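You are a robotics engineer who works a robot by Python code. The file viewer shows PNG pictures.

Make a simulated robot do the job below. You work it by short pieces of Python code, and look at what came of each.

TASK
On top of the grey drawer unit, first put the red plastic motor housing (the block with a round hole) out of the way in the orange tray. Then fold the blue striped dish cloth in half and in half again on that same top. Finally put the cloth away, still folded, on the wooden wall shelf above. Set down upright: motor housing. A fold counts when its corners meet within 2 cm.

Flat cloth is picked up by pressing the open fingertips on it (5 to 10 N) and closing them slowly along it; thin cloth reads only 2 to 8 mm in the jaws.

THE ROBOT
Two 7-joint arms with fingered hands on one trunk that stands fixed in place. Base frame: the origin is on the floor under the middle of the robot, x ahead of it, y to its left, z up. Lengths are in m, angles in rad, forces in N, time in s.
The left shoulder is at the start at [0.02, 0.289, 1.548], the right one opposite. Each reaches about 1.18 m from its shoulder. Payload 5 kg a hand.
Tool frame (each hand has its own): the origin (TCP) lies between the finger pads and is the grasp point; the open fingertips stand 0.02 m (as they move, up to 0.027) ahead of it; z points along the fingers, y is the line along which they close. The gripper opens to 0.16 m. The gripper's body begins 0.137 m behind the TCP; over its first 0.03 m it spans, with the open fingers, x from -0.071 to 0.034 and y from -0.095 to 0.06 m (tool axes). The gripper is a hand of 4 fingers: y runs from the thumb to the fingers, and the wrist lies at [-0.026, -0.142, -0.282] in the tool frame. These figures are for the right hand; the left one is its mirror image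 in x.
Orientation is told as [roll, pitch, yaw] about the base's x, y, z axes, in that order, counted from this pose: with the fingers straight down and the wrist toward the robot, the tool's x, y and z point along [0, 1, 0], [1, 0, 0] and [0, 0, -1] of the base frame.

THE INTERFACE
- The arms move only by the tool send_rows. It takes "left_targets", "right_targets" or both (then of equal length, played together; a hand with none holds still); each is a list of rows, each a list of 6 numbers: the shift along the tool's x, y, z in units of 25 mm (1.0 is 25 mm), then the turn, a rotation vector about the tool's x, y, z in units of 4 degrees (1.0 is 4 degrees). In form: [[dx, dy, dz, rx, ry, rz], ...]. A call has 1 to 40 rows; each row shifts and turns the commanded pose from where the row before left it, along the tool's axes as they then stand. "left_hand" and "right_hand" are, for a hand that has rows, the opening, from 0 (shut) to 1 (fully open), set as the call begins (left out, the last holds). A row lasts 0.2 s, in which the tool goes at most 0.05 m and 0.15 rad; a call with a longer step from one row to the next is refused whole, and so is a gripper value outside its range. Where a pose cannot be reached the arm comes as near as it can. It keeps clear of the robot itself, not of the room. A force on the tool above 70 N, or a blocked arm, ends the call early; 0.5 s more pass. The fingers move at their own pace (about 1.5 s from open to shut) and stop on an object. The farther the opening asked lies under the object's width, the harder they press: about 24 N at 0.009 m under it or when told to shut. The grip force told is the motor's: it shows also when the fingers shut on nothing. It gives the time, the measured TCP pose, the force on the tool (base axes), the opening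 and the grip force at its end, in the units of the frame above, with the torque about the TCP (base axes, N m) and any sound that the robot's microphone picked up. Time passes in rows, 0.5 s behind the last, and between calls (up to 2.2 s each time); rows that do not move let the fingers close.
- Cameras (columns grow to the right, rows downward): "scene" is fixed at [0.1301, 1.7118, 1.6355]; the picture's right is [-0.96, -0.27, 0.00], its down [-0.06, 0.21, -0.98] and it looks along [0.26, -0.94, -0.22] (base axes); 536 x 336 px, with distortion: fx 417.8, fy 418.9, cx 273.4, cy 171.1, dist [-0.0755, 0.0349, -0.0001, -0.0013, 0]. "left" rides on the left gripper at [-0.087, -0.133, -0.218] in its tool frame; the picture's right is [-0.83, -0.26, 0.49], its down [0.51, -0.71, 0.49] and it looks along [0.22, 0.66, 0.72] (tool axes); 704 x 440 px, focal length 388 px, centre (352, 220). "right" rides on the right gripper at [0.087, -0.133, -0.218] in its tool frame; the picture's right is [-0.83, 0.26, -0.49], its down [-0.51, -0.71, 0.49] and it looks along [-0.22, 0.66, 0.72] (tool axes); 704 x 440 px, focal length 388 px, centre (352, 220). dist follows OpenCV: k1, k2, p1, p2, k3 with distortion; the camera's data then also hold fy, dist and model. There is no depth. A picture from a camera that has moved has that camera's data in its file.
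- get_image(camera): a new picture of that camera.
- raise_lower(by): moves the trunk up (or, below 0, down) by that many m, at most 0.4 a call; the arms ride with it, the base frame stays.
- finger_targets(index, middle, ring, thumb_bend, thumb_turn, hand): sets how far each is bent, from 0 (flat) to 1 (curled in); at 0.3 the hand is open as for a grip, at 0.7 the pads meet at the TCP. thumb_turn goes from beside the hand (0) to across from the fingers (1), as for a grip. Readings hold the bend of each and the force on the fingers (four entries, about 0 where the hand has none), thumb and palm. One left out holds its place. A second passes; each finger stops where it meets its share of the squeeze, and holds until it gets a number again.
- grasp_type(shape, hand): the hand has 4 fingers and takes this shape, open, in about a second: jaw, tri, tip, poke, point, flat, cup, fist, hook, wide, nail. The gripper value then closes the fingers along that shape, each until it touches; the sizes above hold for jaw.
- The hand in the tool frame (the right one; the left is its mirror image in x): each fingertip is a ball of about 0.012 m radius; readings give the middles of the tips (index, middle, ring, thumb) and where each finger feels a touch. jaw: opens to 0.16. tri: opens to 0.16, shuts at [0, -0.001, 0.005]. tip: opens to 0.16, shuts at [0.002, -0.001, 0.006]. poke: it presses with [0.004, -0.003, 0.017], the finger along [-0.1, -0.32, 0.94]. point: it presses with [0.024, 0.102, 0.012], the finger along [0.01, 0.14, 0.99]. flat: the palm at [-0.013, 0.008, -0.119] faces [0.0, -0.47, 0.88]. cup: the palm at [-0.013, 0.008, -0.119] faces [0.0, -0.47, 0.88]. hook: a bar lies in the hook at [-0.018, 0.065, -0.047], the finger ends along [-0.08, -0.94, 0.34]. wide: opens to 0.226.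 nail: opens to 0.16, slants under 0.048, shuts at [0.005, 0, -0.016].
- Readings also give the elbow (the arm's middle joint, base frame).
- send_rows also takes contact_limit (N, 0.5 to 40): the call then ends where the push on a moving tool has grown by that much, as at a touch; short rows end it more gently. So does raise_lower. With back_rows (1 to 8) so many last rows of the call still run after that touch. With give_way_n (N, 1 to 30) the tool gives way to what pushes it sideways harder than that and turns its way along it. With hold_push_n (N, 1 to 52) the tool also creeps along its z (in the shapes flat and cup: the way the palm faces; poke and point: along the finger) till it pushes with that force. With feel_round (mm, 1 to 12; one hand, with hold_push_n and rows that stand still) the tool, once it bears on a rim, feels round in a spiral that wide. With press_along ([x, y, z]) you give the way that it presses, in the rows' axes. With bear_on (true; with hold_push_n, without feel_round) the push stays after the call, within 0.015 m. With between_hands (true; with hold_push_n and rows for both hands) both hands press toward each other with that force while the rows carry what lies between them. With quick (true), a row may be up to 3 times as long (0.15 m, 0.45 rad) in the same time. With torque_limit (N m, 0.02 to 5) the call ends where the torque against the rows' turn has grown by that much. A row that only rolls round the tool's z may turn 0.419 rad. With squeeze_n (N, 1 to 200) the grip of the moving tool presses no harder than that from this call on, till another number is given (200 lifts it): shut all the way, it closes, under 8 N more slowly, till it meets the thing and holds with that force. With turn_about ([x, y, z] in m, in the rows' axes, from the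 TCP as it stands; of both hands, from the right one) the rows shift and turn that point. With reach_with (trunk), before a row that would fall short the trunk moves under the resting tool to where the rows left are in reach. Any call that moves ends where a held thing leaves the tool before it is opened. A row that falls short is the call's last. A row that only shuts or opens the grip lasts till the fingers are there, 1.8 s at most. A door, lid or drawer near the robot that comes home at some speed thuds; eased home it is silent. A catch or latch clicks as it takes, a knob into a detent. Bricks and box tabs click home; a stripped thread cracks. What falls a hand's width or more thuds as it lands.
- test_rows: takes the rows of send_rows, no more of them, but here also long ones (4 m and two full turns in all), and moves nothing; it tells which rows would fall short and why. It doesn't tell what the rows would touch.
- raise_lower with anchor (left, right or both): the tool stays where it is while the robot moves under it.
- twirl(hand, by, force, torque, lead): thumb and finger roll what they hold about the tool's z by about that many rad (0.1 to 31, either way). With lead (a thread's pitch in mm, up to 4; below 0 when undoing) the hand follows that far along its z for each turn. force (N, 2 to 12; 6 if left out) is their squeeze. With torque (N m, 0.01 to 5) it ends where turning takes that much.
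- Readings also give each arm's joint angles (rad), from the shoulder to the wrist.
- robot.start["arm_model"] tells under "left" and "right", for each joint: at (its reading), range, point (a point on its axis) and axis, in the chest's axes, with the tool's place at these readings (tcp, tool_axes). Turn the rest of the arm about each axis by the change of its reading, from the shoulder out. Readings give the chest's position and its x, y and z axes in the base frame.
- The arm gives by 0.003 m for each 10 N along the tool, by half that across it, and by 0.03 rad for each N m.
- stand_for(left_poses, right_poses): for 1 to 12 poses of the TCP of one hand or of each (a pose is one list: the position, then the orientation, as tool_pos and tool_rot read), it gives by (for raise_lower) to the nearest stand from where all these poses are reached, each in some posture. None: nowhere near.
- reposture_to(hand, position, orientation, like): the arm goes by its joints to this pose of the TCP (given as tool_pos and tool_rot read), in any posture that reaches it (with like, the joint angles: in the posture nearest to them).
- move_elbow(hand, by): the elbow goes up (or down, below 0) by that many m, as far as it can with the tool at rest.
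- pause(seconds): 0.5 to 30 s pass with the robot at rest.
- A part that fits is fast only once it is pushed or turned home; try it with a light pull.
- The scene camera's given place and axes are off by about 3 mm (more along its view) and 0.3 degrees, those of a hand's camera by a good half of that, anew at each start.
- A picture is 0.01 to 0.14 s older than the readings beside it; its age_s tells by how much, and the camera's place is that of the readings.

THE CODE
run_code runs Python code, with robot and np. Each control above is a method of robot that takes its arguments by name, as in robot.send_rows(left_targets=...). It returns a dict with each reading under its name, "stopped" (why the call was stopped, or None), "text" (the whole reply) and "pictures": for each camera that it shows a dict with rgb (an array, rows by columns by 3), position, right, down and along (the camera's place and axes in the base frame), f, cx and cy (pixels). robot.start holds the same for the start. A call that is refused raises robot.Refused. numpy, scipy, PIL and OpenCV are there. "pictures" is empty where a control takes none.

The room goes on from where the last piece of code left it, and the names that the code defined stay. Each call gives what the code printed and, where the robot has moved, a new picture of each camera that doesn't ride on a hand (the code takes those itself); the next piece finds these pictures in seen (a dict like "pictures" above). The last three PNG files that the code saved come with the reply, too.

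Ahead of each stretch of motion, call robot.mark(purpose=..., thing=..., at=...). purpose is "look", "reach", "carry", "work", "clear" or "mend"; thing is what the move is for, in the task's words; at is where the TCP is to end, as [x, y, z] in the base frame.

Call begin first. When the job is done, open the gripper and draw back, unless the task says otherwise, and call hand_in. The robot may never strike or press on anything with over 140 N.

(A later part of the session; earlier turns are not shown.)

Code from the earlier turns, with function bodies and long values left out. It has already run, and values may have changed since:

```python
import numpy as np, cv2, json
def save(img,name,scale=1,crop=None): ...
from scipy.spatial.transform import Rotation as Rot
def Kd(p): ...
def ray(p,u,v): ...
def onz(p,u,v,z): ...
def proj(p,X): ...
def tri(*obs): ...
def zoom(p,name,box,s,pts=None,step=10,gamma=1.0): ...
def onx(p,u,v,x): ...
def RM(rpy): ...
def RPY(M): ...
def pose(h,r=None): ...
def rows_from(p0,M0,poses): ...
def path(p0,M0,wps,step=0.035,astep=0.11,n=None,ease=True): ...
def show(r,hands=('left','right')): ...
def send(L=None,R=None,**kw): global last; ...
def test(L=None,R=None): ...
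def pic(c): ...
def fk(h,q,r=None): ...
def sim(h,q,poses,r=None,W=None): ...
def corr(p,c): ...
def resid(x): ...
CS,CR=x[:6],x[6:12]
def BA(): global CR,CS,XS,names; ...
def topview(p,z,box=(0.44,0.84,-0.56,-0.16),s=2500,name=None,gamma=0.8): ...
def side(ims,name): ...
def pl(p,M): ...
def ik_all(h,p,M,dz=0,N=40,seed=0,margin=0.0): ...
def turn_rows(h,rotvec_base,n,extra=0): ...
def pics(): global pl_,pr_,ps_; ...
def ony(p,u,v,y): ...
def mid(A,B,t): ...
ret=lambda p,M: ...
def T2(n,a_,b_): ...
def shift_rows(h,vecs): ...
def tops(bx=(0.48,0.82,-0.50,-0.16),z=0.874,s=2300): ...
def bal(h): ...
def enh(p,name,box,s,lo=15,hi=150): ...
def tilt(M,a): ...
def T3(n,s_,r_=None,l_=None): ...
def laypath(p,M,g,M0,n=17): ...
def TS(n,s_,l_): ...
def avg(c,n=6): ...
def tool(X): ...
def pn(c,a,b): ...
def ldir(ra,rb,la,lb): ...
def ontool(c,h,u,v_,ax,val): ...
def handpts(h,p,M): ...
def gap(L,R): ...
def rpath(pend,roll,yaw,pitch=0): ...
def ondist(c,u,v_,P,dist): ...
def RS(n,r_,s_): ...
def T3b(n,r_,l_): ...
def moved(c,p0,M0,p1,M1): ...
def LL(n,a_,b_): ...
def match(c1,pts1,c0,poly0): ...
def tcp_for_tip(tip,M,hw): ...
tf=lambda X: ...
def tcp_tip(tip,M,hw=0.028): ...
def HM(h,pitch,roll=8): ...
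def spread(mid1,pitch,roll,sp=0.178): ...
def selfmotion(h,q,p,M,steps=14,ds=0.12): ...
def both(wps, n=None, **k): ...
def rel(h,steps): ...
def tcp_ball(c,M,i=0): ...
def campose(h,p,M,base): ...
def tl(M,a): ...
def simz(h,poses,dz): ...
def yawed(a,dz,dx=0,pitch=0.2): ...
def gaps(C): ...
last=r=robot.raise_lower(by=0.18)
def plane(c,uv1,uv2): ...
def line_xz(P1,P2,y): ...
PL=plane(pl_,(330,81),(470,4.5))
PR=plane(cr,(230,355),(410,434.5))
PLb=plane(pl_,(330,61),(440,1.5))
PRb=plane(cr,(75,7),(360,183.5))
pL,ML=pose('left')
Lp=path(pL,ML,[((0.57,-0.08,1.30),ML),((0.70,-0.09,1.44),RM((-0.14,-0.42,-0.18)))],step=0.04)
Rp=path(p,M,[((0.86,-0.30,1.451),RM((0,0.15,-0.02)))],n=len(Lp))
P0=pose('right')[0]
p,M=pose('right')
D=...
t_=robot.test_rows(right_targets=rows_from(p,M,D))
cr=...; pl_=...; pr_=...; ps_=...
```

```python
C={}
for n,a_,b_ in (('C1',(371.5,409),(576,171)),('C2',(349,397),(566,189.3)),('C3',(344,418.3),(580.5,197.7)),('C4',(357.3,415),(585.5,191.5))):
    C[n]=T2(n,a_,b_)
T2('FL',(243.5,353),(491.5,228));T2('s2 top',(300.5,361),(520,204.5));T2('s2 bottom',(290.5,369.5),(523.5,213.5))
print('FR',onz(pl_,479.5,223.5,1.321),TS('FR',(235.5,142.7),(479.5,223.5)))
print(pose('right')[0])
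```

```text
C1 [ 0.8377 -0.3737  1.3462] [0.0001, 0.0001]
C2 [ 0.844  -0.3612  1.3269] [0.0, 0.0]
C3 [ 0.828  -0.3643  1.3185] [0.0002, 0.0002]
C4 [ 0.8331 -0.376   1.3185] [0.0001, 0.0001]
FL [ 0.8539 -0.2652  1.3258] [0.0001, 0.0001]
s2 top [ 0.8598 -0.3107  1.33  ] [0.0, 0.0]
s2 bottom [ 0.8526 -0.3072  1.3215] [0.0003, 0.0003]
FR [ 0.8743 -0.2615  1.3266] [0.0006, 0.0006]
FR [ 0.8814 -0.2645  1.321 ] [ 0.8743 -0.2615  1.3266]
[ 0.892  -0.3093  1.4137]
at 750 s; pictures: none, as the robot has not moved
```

```python
p,M=pose('right')
M2=RM((0,0.23,0.0))
R=path(p,M,[((0.888,-0.30,1.44),RM((0,0.18,-0.1))),((0.866,-0.28,1.455),RM((0,0.22,-0.03))),((0.85,-0.268,1.448),M2)],step=0.012,astep=0.05)
D=path(*R[-1],[((0.858,-0.267,1.438),M2),((0.893,-0.264,1.422),M2),((0.912,-0.263,1.413),M2)],step=0.009)
test(R=R+D);print(len(R),len(D),min(gap([pose('left')]*len(R+D),R+D)))
print(sim('right',last['right_joint angles'],R+D)[-1])
# left fingertip poses behind the lower corners
tip=np.array([-0.0047,0.001,0.005])
for rpy in ((-0.1,-0.5,-0.3),(-0.1,-0.6,-0.45),(-0.05,-0.7,-0.3),(0,-0.55,-0.6)):
    N=RM(rpy);g=np.array([0.845,-0.325,1.333])-N@tip
    fin=(np.array([0.935,-0.263,1.362]),RM((0,0.12,0)))
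    c=campose('left',g,N,pl_)
    print(rpy,g,gap([(g,N)]*2,[D[-1],fin]),'minz',round(np.sort(handpts('left',g,N)[:,2])[6],3),'cam',c['position'],np.round(proj(c,np.array([(0.855,-0.335,1.32),(0.855,-0.22,1.32),(0.96,-0.33,1.33)]))).tolist())
    Lp=path(*pose('left'),[(g+[-0.04,0.02,0.05],N),(g,N)]);print('   ',sim('left',last['left_joint angles'],Lp)[-1])
```

```text
every row is in reach
right fingertips at the last pose, as now bent (base frame): [[0.926, -0.253, 1.402], [0.923, -0.283, 1.404], [0.922, -0.311, 1.41], [0.904, -0.262, 1.412]]
9 11 0.121
(array([ 2.0605, -0.0297, -0.0829,  0.7948,  0.1141, -0.8519, -0.0512]), array([ 0.4335, -0.2763,  1.8104]))
(-0.1, -0.5, -0.3) [ 0.8436 -0.3192  1.3365] [0.019, 0.017] minz 1.355 cam [ 0.6098 -0.315   1.471 ] [[375.0, 303.0], [237.0, 399.0], [328.0, 254.0]]
    (array([ 1.6982, -0.2391,  1.0474,  1.0898,  0.5731,  0.7492, -1.3037]), array([0.4486, 0.1563, 1.6672]))
(-0.1, -0.6, -0.45) [ 0.8442 -0.3189  1.3362] [0.021, 0.024] minz 1.351 cam [ 0.6026 -0.2745  1.4476] [[373.0, 306.0], [233.0, 413.0], [319.0, 273.0]]
    (array([ 1.655 , -0.1519,  1.0606,  1.1585,  0.2678,  0.6456, -1.1817]), array([0.4598, 0.1938, 1.65  ]))
(-0.05, -0.7, -0.3) [ 0.8428 -0.3191  1.336 ] [0.025, 0.019] minz 1.352 cam [ 0.5866 -0.3198  1.4205] [[377.0, 307.0], [237.0, 399.0], [343.0, 272.0]]
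    (array([ 1.6555, -0.2558,  0.992 ,  1.1568,  0.2542,  0.9282, -1.0685]), array([0.4478, 0.1501, 1.6472]))
(0, -0.55, -0.6) [ 0.8448 -0.3192  1.3367] [0.021, 0.021] minz 1.357 cam [ 0.6081 -0.2631  1.4533] [[372.0, 304.0], [245.0, 431.0], [309.0, 279.0]]
    (array([ 1.6898, -0.1595,  1.0354,  1.1206,  0.3794,  0.5216, -1.3495]), array([0.4583, 0.1909, 1.6643]))
at 750 s; pictures: scene
```

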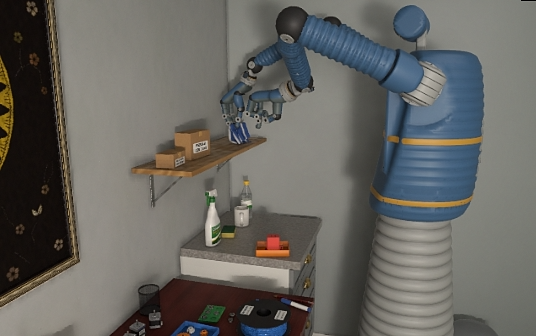

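```python
robot.mark(purpose='mend',thing='blue striped dish cloth',at=[0.912,-0.263,1.413])
r=send(R=R+D)
pl_=avg('left',2);zoom(pl_,'z.png',(390,120,570,270),8,gamma=0.6)
pr_=avg('right',2);cr=corr(pr_,CR*0.5);zoom(pr_,'z2.png',(200,220,460,440),5,gamma=0.6)
ps_=avg('scene',3);cs=corr(ps_,CS);zoom(ps_,'z3.png',(200,100,265,160),16,gamma=0.7)
```

```text
t 755.2 stopped: None
right pos [0.9127, -0.2632, 1.411] rot [0.001, 0.23, -0.002] F [0.3, 0.7, -0.7] T [-0.02, -0.04, 0.0] w 0.0057 grip 24.6 ff [0.0, 0.1, 0.0, 0.0, 0.0, 0.1] elbow [0.4211, -0.2736, 1.8332]
  > right joints allow a turn about the tool's z of: [0.873, -0.524]
  > stops so far: 1
at 755 s; pictures: scene, z.png, z2.png, z3.png
```

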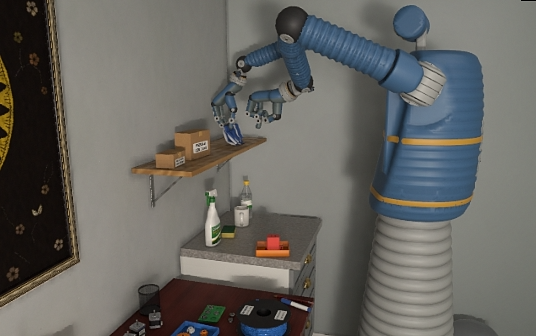

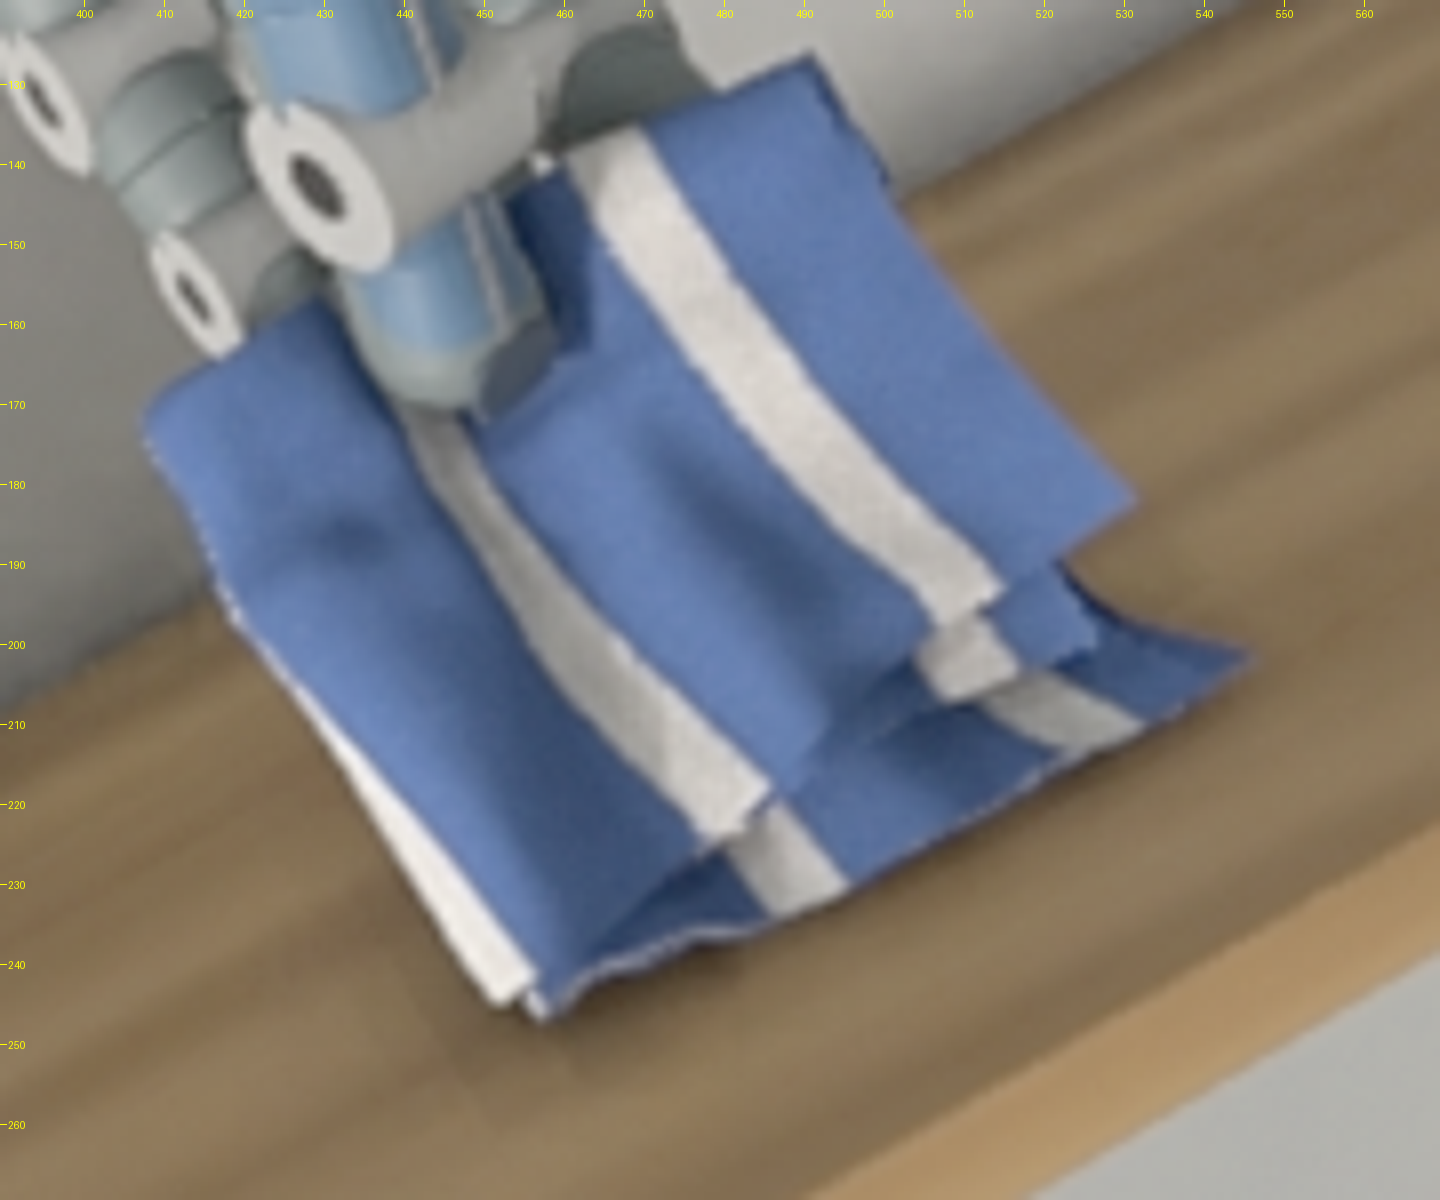

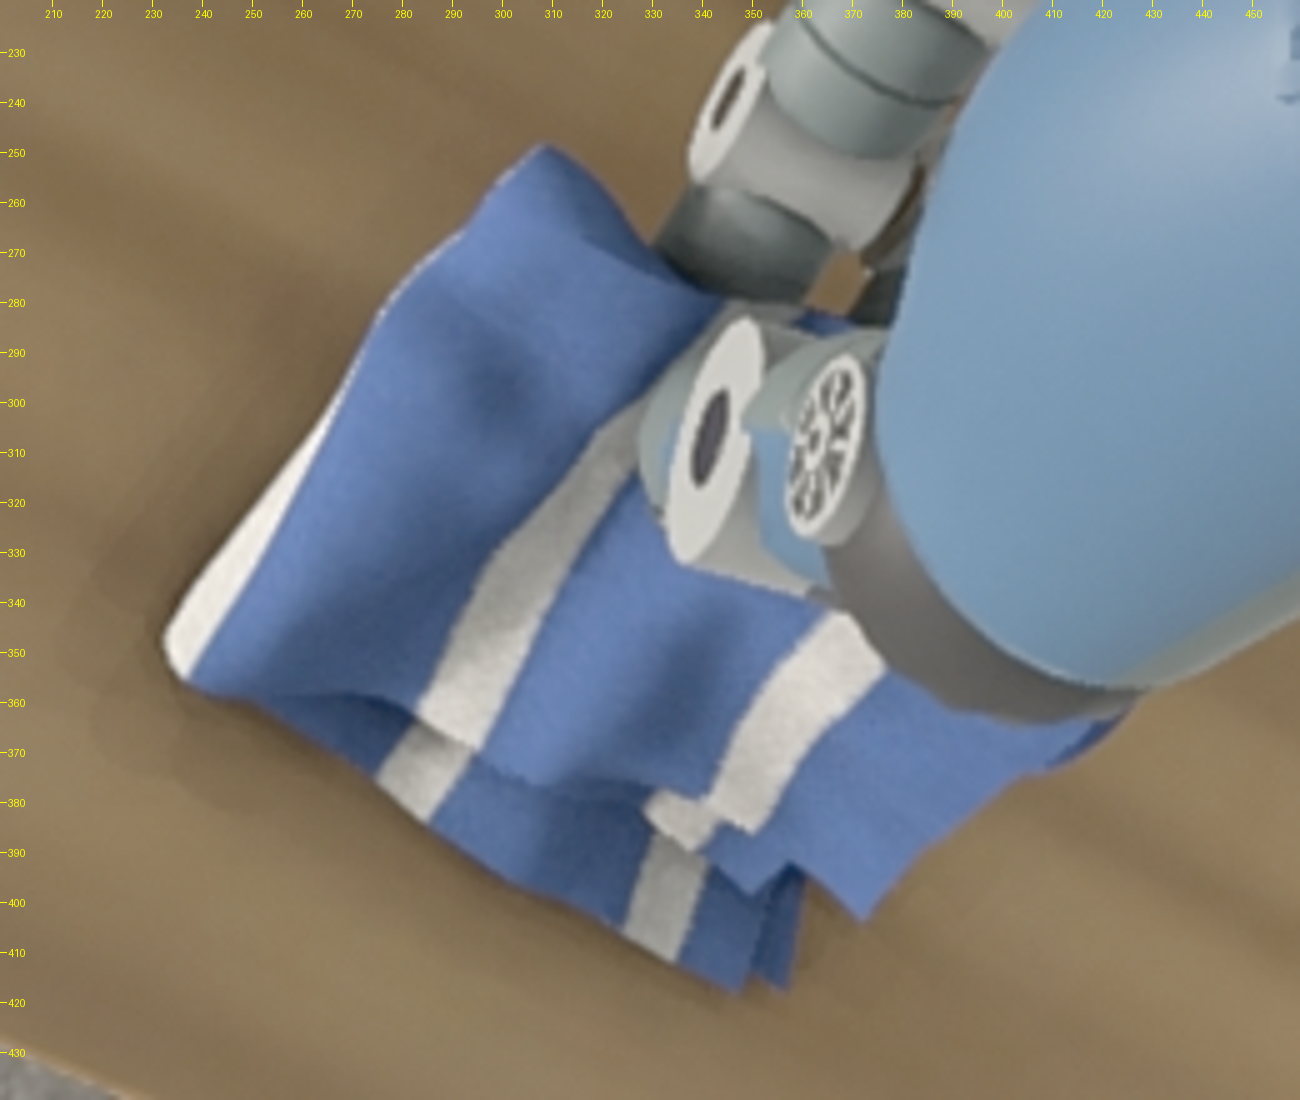

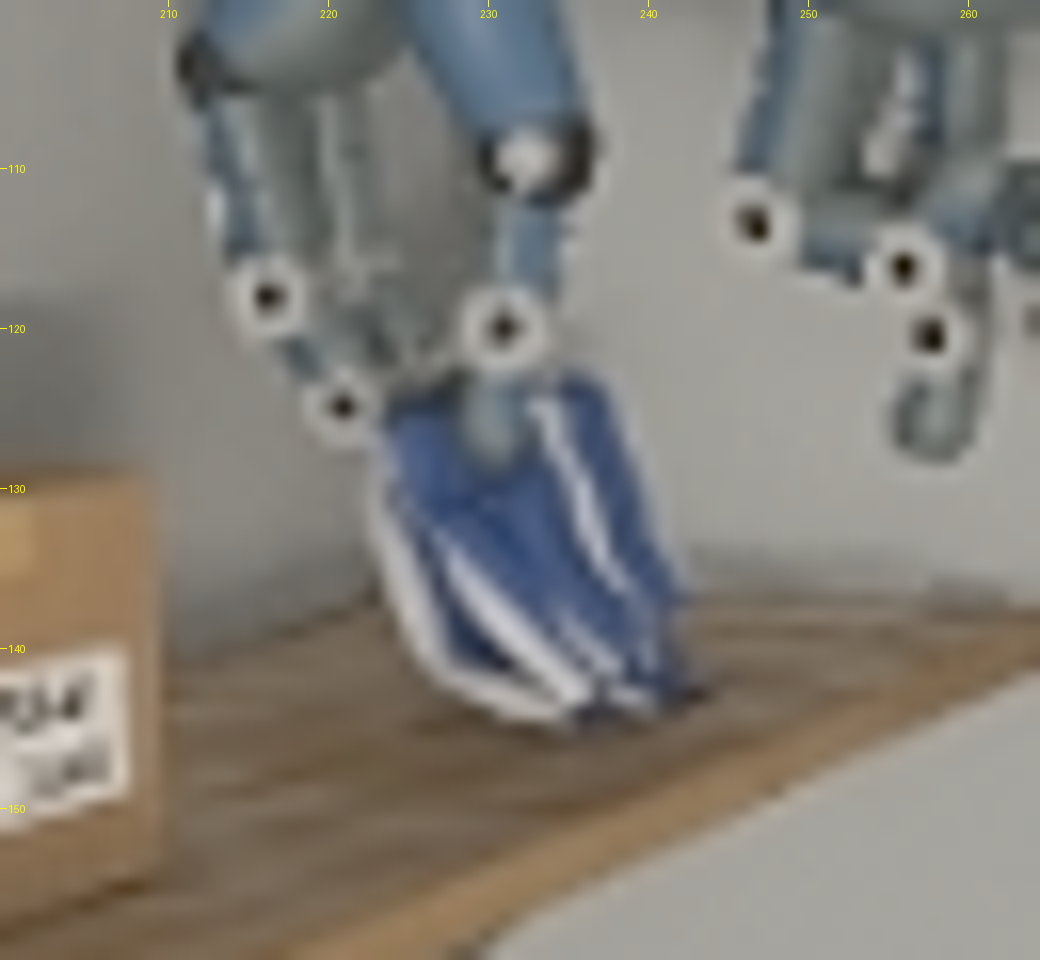

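```python
C={}
for n,a_,b_ in (('C1',(372,404),(532,181.5)),('C2',(349.5,398.5),(527,200)),('C3',(347.5,418.3),(543,204)),('C4',(357,418),(546.5,201.5))):
    C[n]=T2(n,a_,b_)
T2('FL',(237,355.5),(456.5,241));T2('s2 top',(296,369.5),(486,218));T2('s2 bottom',(285,384),(495.5,230.5));T2('s1 C1',(350,386),(515,193.5));T2('s1 C3',(334.5,412),(533,210))
print('FR',TS('FR',(234.5,144.5),(457,247)))
print(pose('right')[0])
```

```text
C1 [ 0.8643 -0.3363  1.3464] [0.0, 0.0]
C2 [ 0.8627 -0.3234  1.3286] [0.0007, 0.0007]
C3 [ 0.8485 -0.3317  1.3219] [0.0004, 0.0004]
C4 [ 0.8522 -0.3399  1.32  ] [0.0005, 0.0005]
FL [ 0.8552 -0.222   1.3339] [0.0007, 0.0007]
s2 top [ 0.8643 -0.2688  1.3347] [0.0008, 0.0008]
s2 bottom [ 0.8523 -0.2692  1.321 ] [0.0006, 0.0006]
s1 C1 [ 0.8701 -0.3152  1.3402] [0.0004, 0.0004]
s1 C3 [ 0.8488 -0.3184  1.3216] [0.0001, 0.0001]
FR [ 0.8636 -0.2211  1.3226] [0.002, 0.002]
FR [ 0.8636 -0.2211  1.3226]
[ 0.9127 -0.2632  1.411 ]
at 755 s; pictures: none, as the robot has not moved
```

```python
print(last['left_fingertips'])
tip=np.array([-0.0047,0.001,0.005])
def Rx(a): return Rot.from_rotvec([a,0,0]).as_matrix()
def Rz(a): return Rot.from_rotvec([0,0,a]).as_matrix()
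# sphere models of both hands (tool frame)
LS=[((-0.0047,0.001,0.005),0.012),((-0.006,0.012,-0.02),0.014),((-0.008,0.04,-0.05),0.014),((0.019,0.057,-0.05),0.014),((0.048,0.057,-0.055),0.014),((-0.01,0.055,-0.10),0.016),((0.019,0.055,-0.10),0.016),((0.048,0.055,-0.10),0.016),
    ((0.018,0.015,-0.045),0.013),((0.046,0.012,-0.055),0.013),((-0.005,-0.021,-0.043),0.016),((-0.005,-0.037,-0.06),0.015),((-0.005,-0.052,-0.075),0.02),((0,-0.07,-0.13),0.025),((0.02,0.0,-0.15),0.05),((0.02,-0.07,-0.21),0.05),((-0.087,-0.133,-0.218),0.025)]
RS=[((0.001,-0.008,0.002),0.013),((0.001,-0.027,-0.022),0.017),((0.001,-0.042,-0.045),0.015),((0.001,-0.055,-0.068),0.02),((0.0,-0.065,-0.10),0.022),((0,-0.07,-0.135),0.025),((-0.02,-0.02,-0.16),0.05),((0.087,-0.133,-0.218),0.025),((-0.048,0.01,0),0.012)]
def clear(Lp,Rp):
    a=np.array([Lp[0]+Lp[1]@np.array(c) for c,_ in LS]);ra=np.array([x for _,x in LS])
    b=np.array([Rp[0]+Rp[1]@np.array(c) for c,_ in RS]);rb=np.array([x for _,x in RS])
    return round(float((np.linalg.norm(a[:,None]-b[None],axis=2)-ra[:,None]-rb[None]).min()),3)
def shelfclear(Lp):
    a=np.array([Lp[0]+Lp[1]@np.array(c) for c,_ in LS[1:]]);ra=np.array([x for _,x in LS[1:]])
    dx=np.maximum(0.802-a[:,0],0);dz=np.maximum(np.maximum(a[:,2]-1.322,1.303-a[:,2]),0)
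    return round(float((np.hypot(dx,dz)-ra).min()),3)
fin=(np.array([0.943,-0.263,1.362]),RM((0,0.03,0)));mid=(np.array([0.928,-0.263,1.388]),RM((0,0.14,0)))
pL,ML=pose('left')
for th,ro,ya in ((0.8,0,-0.2),(0.92,0,-0.15),(0.85,0.2,-0.15),(0.92,0.2,-0.1),(0.8,0.3,-0.1)):
    N=Rz(ya)@Rx(ro)@RM((0,-th,0));g=np.array([0.853,-0.325,1.3345])-N@tip
    Lp=path(pL,ML,[((0.71,-0.24,1.40),N),(g+[-0.05,0,0.03],N),(g+[-0.018,0,0.004],N),(g,N)],step=0.03)
    t_=robot.test_rows(left_targets=rows_from(pL,ML,Lp))['text'].split('\n')[0]
    print(th,ro,ya,[clear((g,N),x) for x in (pose('right'),mid,fin)],shelfclear((g,N)),min(clear(x,pose('right')) for x in Lp),min(shelfclear(x) for x in Lp),len(Lp),t_[:220])
    print('    ',sim('left',last['left_joint angles'],Lp)[-1],g+N@np.array([-0.087,-0.133,-0.218]))
```

```text
[[-0.0047, 0.0001, 0.0047], [0.0161, -0.0061, -0.0731], [0.0448, -0.0119, -0.0875], [-0.0096, -0.006, -0.0642]]
0.8 0 -0.2 [0.009, 0.012, 0.002] 0.014 0.009 0.014 14 every row is in reach
     (array([ 1.6254, -0.3641,  0.9267,  1.0687,  0.2675,  1.1059, -1.0279]), array([0.4331, 0.1059, 1.6321])) [ 0.5884 -0.3553  1.3937]
0.92 0 -0.15 [0.02, 0.023, 0.013] 0.008 0.02 0.008 14 every row is in reach
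     (array([ 1.5723, -0.4192,  0.8661,  1.012 ,  0.1882,  1.222 , -0.9499]), array([0.4222, 0.0849, 1.6088])) [ 0.585  -0.3677  1.363 ]
0.85 0.2 -0.15 [0.02, 0.023, 0.014] 0.011 0.02 0.011 14 every row is in reach
     (array([ 1.6265, -0.4667,  0.8384,  0.9769,  0.344 ,  1.1631, -1.1788]), array([0.413 , 0.0669, 1.6291])) [ 0.5865 -0.3756  1.3637]
0.92 0.2 -0.1 [0.026, 0.028, 0.021] 0.008 0.026 0.008 14 every row is in reach
     (array([ 1.5869, -0.5066,  0.7972,  0.9245,  0.3137,  1.227 , -1.1448]), array([0.4038, 0.0524, 1.6126])) [ 0.5871 -0.3851  1.3461]
0.8 0.3 -0.1 [0.024, 0.025, 0.019] 0.013 0.024 0.013 14 every row is in reach
     (array([ 1.628 , -0.5368,  0.8194,  0.8714,  0.4936,  1.1552, -1.3449]), array([0.3966, 0.0406, 1.6283])) [ 0.5913 -0.3954  1.3668]
at 755 s; pictures: scene
```

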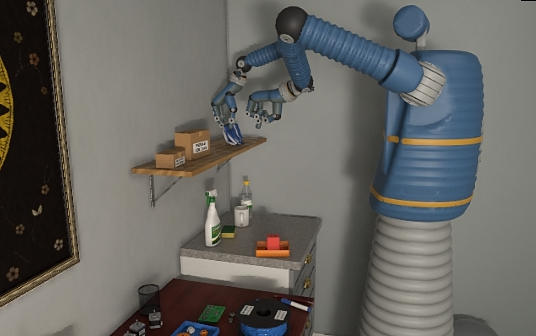

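```python
th,ro,ya=0.85,0.3,-0.28
N=Rz(ya)@Rx(ro)@RM((0,-th,0));g=np.array([0.853,-0.322,1.3345])-N@tip
print([clear((g,N),x) for x in (pose('right'),mid,fin)],shelfclear((g,N)))
Lp=path(pL,ML,[((0.715,-0.23,1.405),N),(g+[-0.055,0.003,0.032],N),(g+[-0.022,0,0.009],N)],step=0.028)
t_=robot.test_rows(left_targets=rows_from(pL,ML,Lp))['text'].split('\n')[0]
c1=min(clear(x,pose('right')) for x in Lp);c2=min(shelfclear(x) for x in Lp)
print(len(Lp),t_,c1,c2,sim('left',last['left_joint angles'],Lp)[-1])
if t_=='every row is in reach' and c1>0.025 and c2>0.012 and clear((g,N),fin)>0.01:
    robot.mark(purpose='mend',thing='blue striped dish cloth',at=list(g))
    r=send(L=Lp)
    p,M=pose('left');print(p+M@np.array(r['left_fingertips'][0]),r['left_joint angles'])
    pics(); cr=corr(pr_,CR*0.5);cs=corr(ps_,CS)
    zoom(avg('scene',3),'z3.png',(210,100,285,160),14,gamma=0.7)
```

```text
[0.021, 0.023, 0.016] 0.011
14 every row is in reach 0.038 0.026 (array([ 1.7018, -0.3907,  0.8467,  1.1641,  0.2554,  1.1405, -1.2069]), array([0.4277, 0.0968, 1.6606]))
t 758.6 stopped: None
left pos [0.8236, -0.3174, 1.3485] rot [0.44, -0.799, -0.608] F [0.0, 0.0, -0.1] T [0.02, 0.02, 0.02] w 0.0001 grip 0.1 ff [0.1, 0.0, 0.0, 0.0, 0.1, 0.0] elbow [0.4412, 0.1319, 1.6369]
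  > left joints allow a turn about the tool's z of: [1.222, -0.524]
  > stops so far: 1
[ 0.8261 -0.3218  1.3442] [1.618, -0.297, 1.018, 1.232, 0.119, 1.208, -1.347]
at 759 s; pictures: scene, l.png, r.png, z3.png
```

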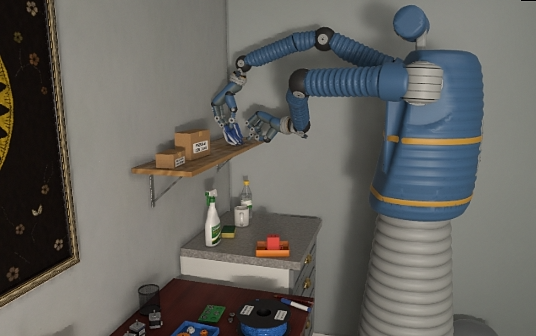

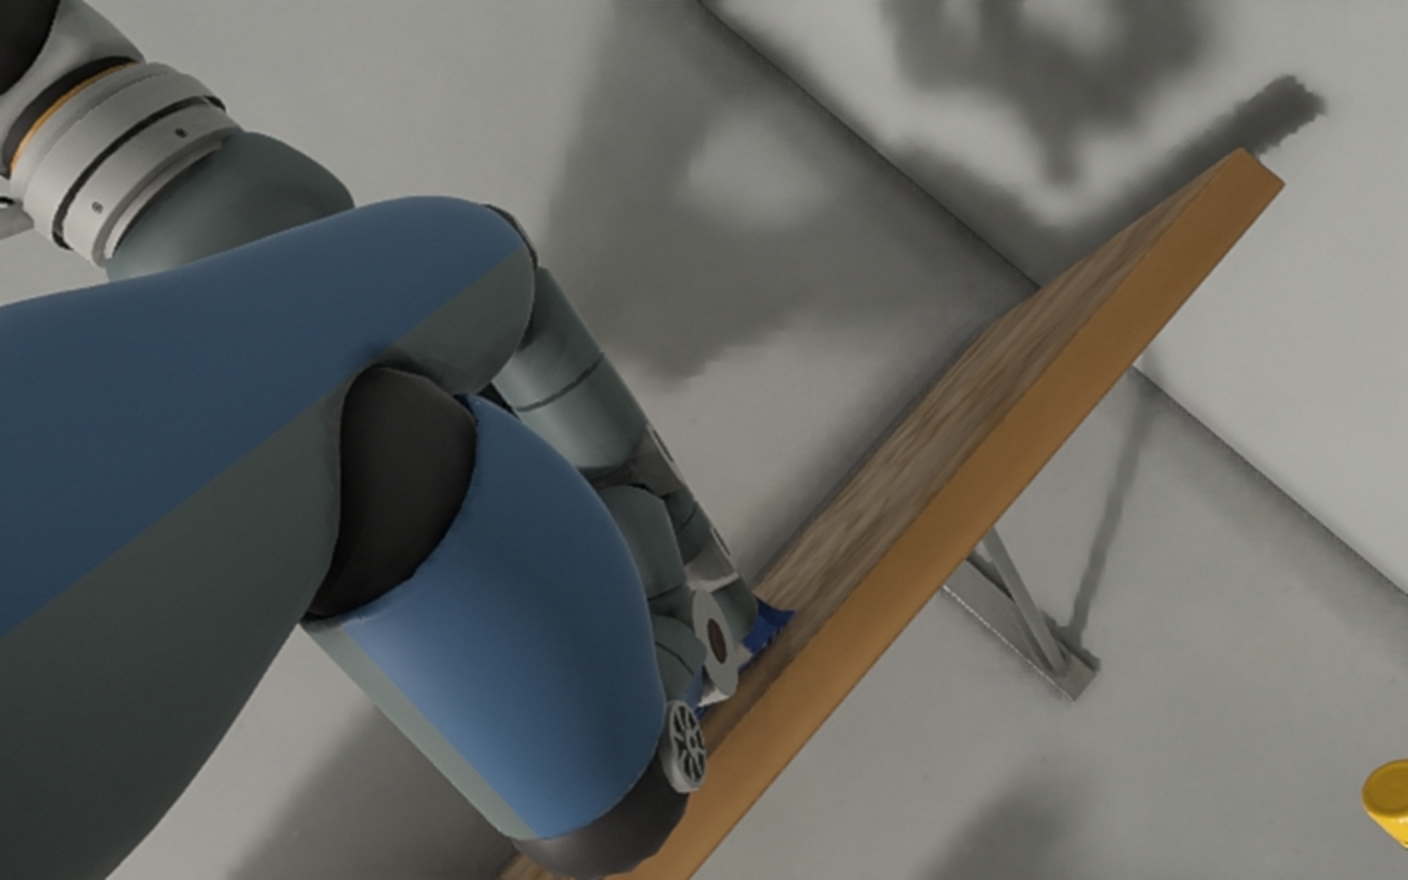

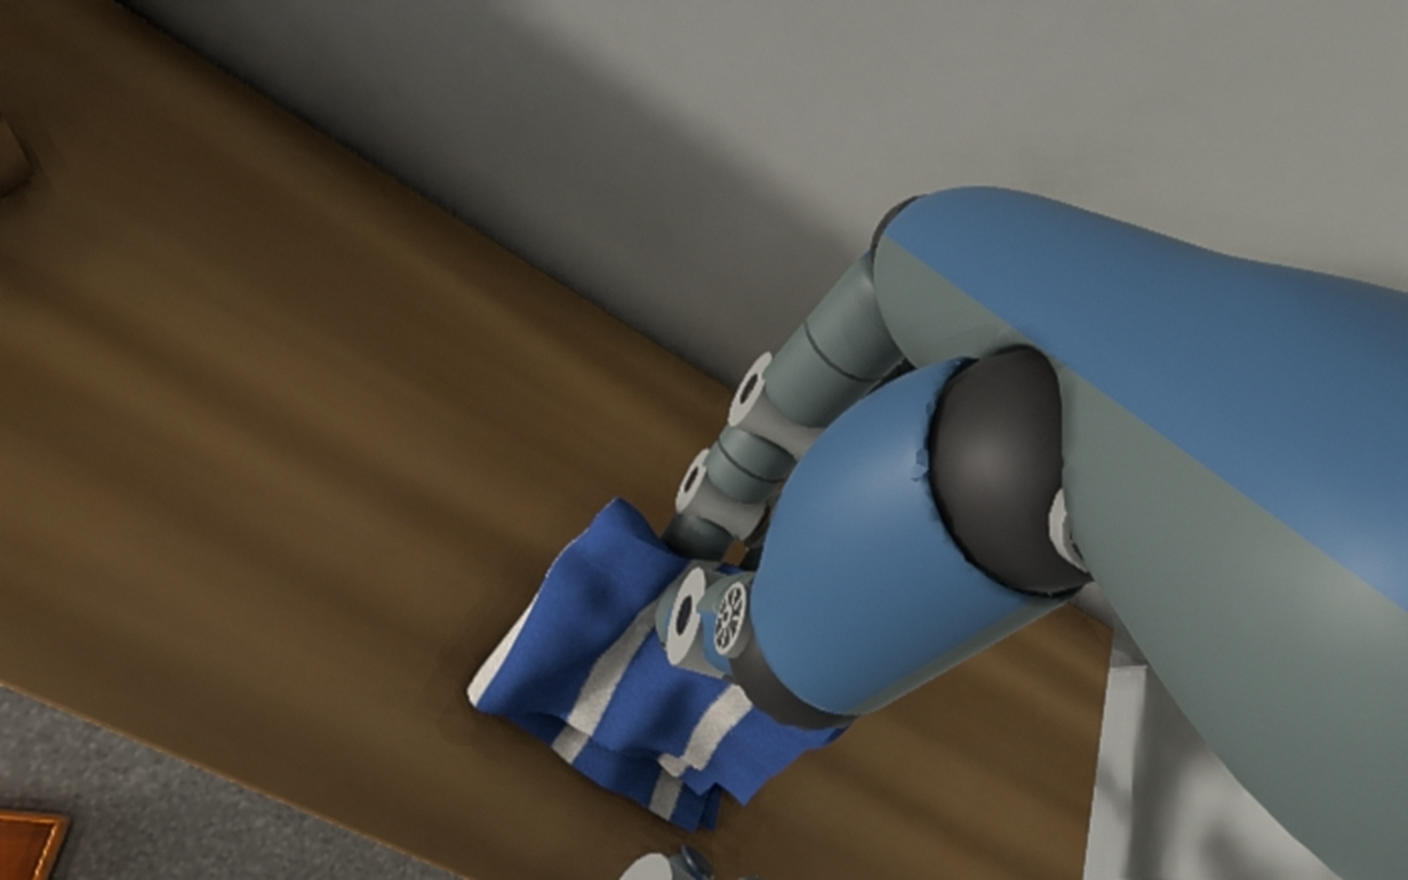

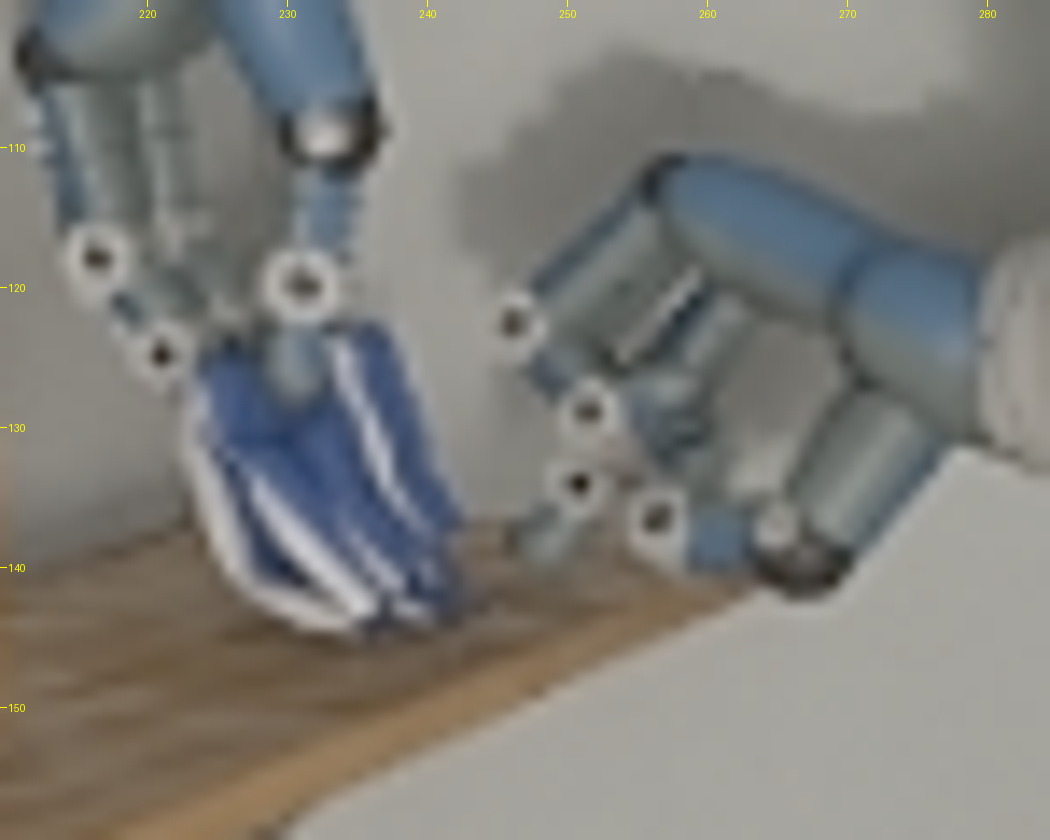

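```python
p,M=pose('left')
cen=np.array([p+M@np.array(c) for c,_ in LS]);print(np.c_[cen,proj(cs,cen)][[0,1,4,10,11,12]])
ytip=cen[0,1]
print('tip bottom',ony(cs,248.5,140,ytip),'thumb IP bottom',ony(cs,256.5,139,cen[10,1]+0.012),'link',ony(cs,260,140.4,cen[11,1]),'MCP bottom',ony(cs,267,142.3,cen[12,1]),'MCP front',ony(cs,263.4,139.5,cen[12,1]))
print('knuckle',ony(cs,246,122.6,cen[4,1]+0.012),'right IP',ony(cs,231,120,-0.248))
```

```text
[[  0.8268  -0.3222   1.3447 248.2888 138.0372]
 [  0.8134  -0.3273   1.3679 251.0288 133.5154]
 [  0.8264  -0.295    1.4383 246.4416 120.3168]
 [  0.7769  -0.3127   1.3591 256.9224 135.8309]
 [  0.7546  -0.306    1.3584 260.7164 136.3011]
 [  0.7343  -0.2997   1.3571 264.1763 136.858 ]]
tip bottom [ 0.8258 -0.3222  1.3345] thumb IP bottom [ 0.7754 -0.3007  1.3445] link [ 0.7585 -0.306   1.3373] MCP bottom [ 0.7195 -0.2997  1.33  ] MCP front [ 0.7385 -0.2997  1.3435]
knuckle [ 0.8247 -0.283   1.428 ] right IP [ 0.8915 -0.248   1.4424]
at 759 s; pictures: none, as the robot has not moved
```

```python
p,M=pose('left')
L=[(p+np.array([0.007*min(1,(i+1)/4),0,-0.002*(i+1)]),M) for i in range(7)]
r=send(L=L,contact_limit=1.2)
p,M=pose('left');tp=p+M@np.array(r['left_fingertips'][0]);print(tp)
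pr_=avg('right',2);cr=corr(pr_,CR*0.5);zoom(pr_,'z2.png',(260,330,420,440),8,gamma=0.6)
zoom(avg('scene',3),'z3.png',(210,100,285,160),14,gamma=0.7)
zoom(pic('left'),'z.png',(330,260,430,370),8,gamma=0.6)
```

```text
t 760.9 stopped: stopped in row 7 (left hand): the force on the tool changed by as much as was asked; the commanded pose now lies on the row's line, as far along as the tool got
left pos [0.8318, -0.3201, 1.3343] rot [0.441, -0.797, -0.607] F [-0.2, 0.3, 1.3] T [-0.03, 0.02, -0.04] w 0.0001 grip 0.1 ff [0.9, 0.0, 0.0, 0.0, 0.0, 0.1] elbow [0.4367, 0.1258, 1.6246]
  > left joints allow a turn about the tool's z of: [1.222, -0.524]
  > stops so far: 1
  > stopped in row 7 (left hand): the force on the tool changed by as much as was asked; the commanded pose now lies on the row's line, as far along as the tool got
[ 0.8349 -0.3265  1.3315]
at 761 s; pictures: scene, z2.png, z3.png, z.png
```

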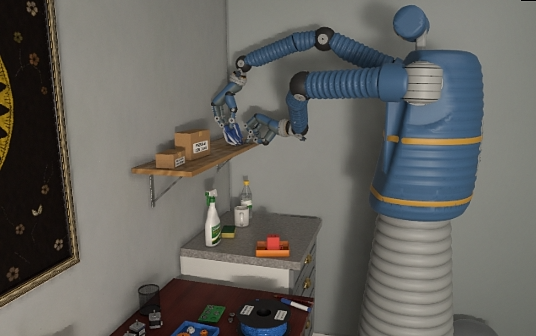

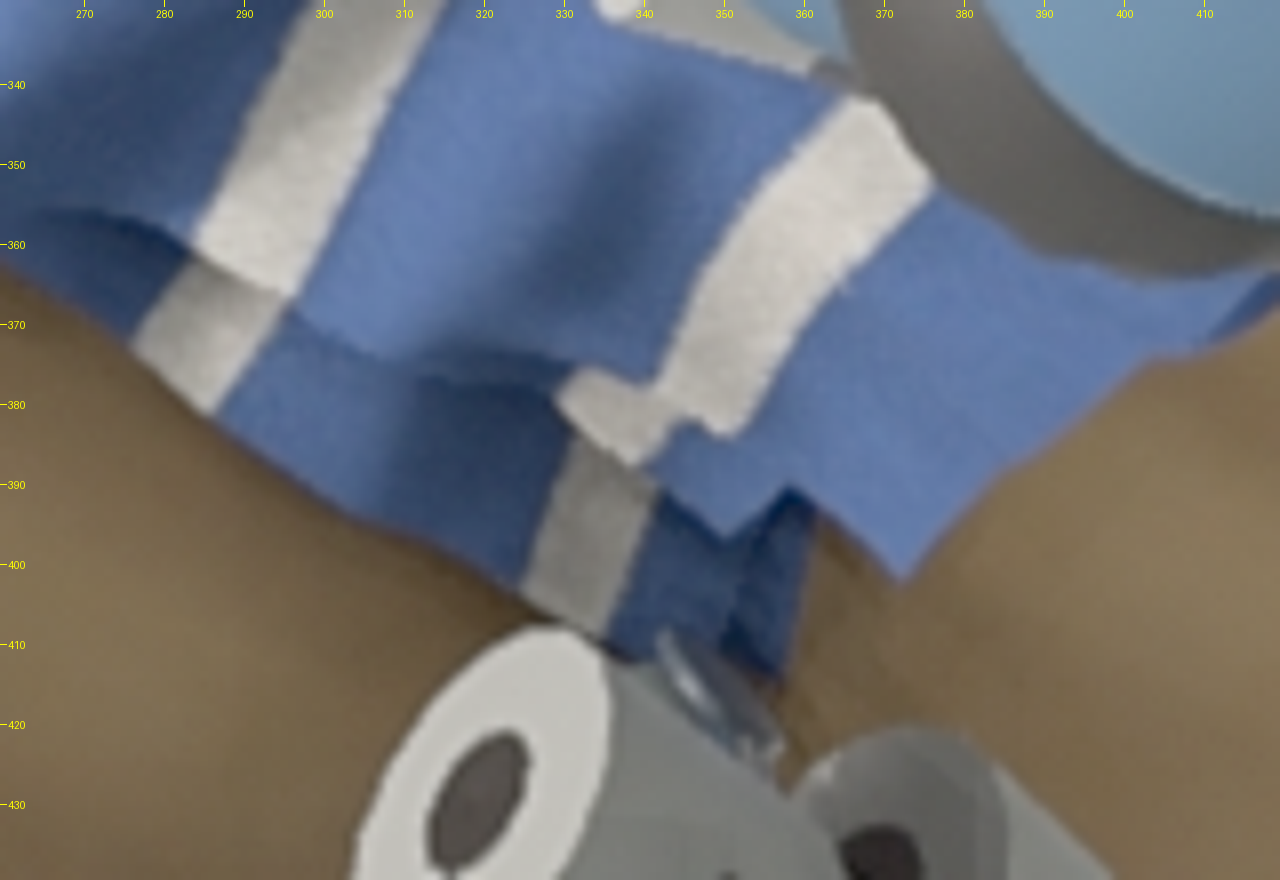

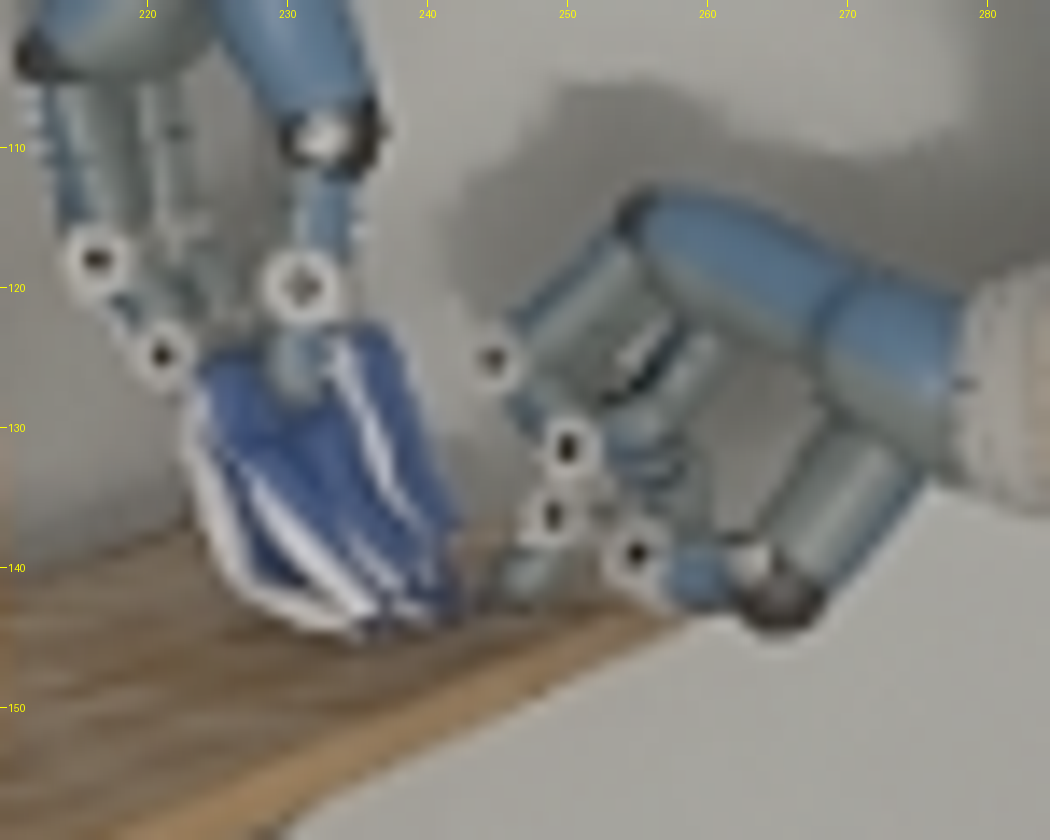

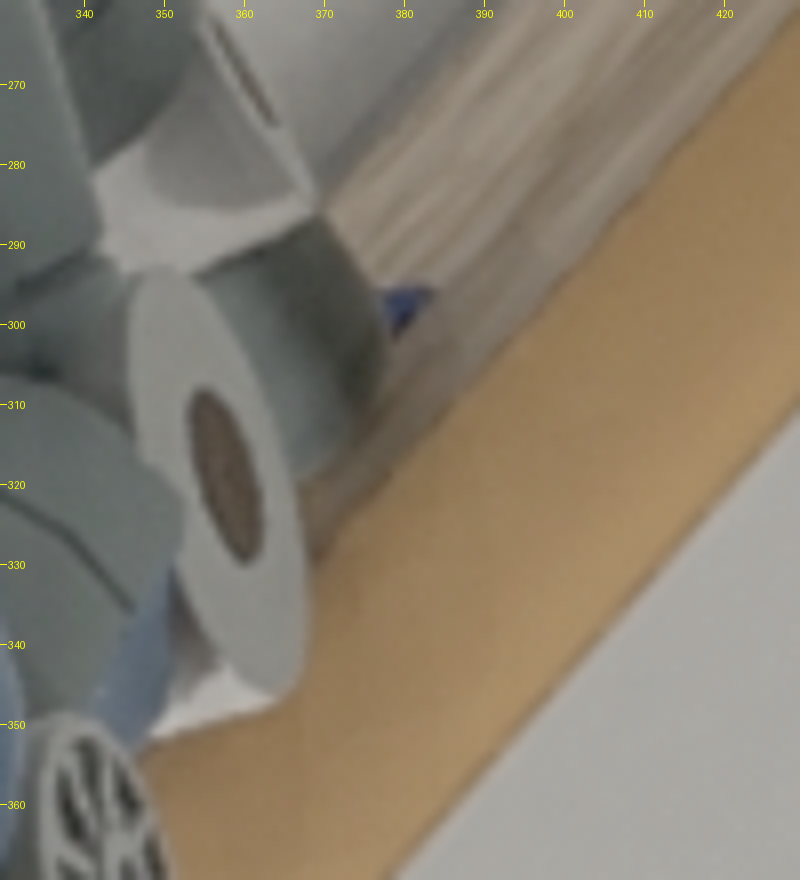

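```python
import inspect
pics()
cr=corr(pr_,CR*0.5);cs=corr(ps_,CS)
print(last['text'])
print(mid,fin,tip,g)
```

```text
time_s: 760.9
left_tool_pos: [0.8318, -0.3201, 1.3343]
left_tool_rot: [0.441, -0.797, -0.607]
left_force: [-0.2, 0.3, 1.3]
left_wrist_torque: [-0.03, 0.02, -0.04]
left_width: 0.0001
left_finger_force: 0.1
left_shape: poke
left_bend: [0.71, 0.93, 0.95, 1.0, 1.0]
left_finger forces: [0.9, 0.0, 0.0, 0.0, 0.0, 0.1]
left_fingertips: [[-0.0059, 0.0024, 0.0043], [0.0161, -0.0061, -0.0731], [0.0448, -0.0119, -0.0875], [-0.0096, -0.006, -0.0642]]
left_touch: [[-0.0093, -0.0058, 0.0121], -, -, -]
left_joint angles: [1.593, -0.309, 1.002, 1.185, 0.106, 1.182, -1.335]
left_elbow: [0.4367, 0.1258, 1.6246]
right_tool_pos: [0.9108, -0.2629, 1.4121]
right_tool_rot: [-0.005, 0.235, 0.0]
right_force: [0.6, -0.2, -0.3]
right_wrist_torque: [-0.02, -0.03, 0.03]
right_width: 0.0057
right_finger_force: 24.1
right_shape: jaw
right_bend: [0.68, 0.7, 0.7, 0.71, 1.0]
right_finger forces: [0.1, 0.0, 0.0, 0.0, 0.1, 0.1]
right_fingertips: [[0.0102, 0.0163, 0.0061], [-0.0195, 0.0128, 0.005], [-0.0471, 0.0092, -0.0002], [0.001, -0.0077, 0.0019]]
right_joint angles: [2.112, -0.042, -0.08, 0.883, 0.108, -0.813, -0.044]
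right_elbow: [0.4218, -0.2746, 1.8301]
left joints allow a turn about the tool's z of: [1.222, -0.524]
trunk travel left (down, up): [-0.634, 0.056]
chest position: [0.0162, -0.0053, 1.631]
chest axes: [[1.0, 0.0, -0.0096], [0.0, 1.0, 0.0028], [0.0096, -0.0028, 1.0]]
stops so far: 1
stopped in row 7 (left hand): the force on the tool changed by as much as was asked; the commanded pose now lies on the row's line, as far along as the tool got
(array([ 0.928, -0.263,  1.388]), array([[ 0.    ,  0.9902, -0.1395],
       [ 1.    ,  0.    ,  0.    ],
       [ 0.    , -0.1395, -0.9902]])) (array([ 0.943, -0.263,  1.362]), array([[ 0.    ,  0.9996, -0.03  ],
       [ 1.    ,  0.    ,  0.    ],
       [ 0.    , -0.03  , -0.9996]])) [-0.0047  0.001   0.005 ] [ 0.8498 -0.3172  1.3383]
at 761 s; pictures: l.png, r.png
```

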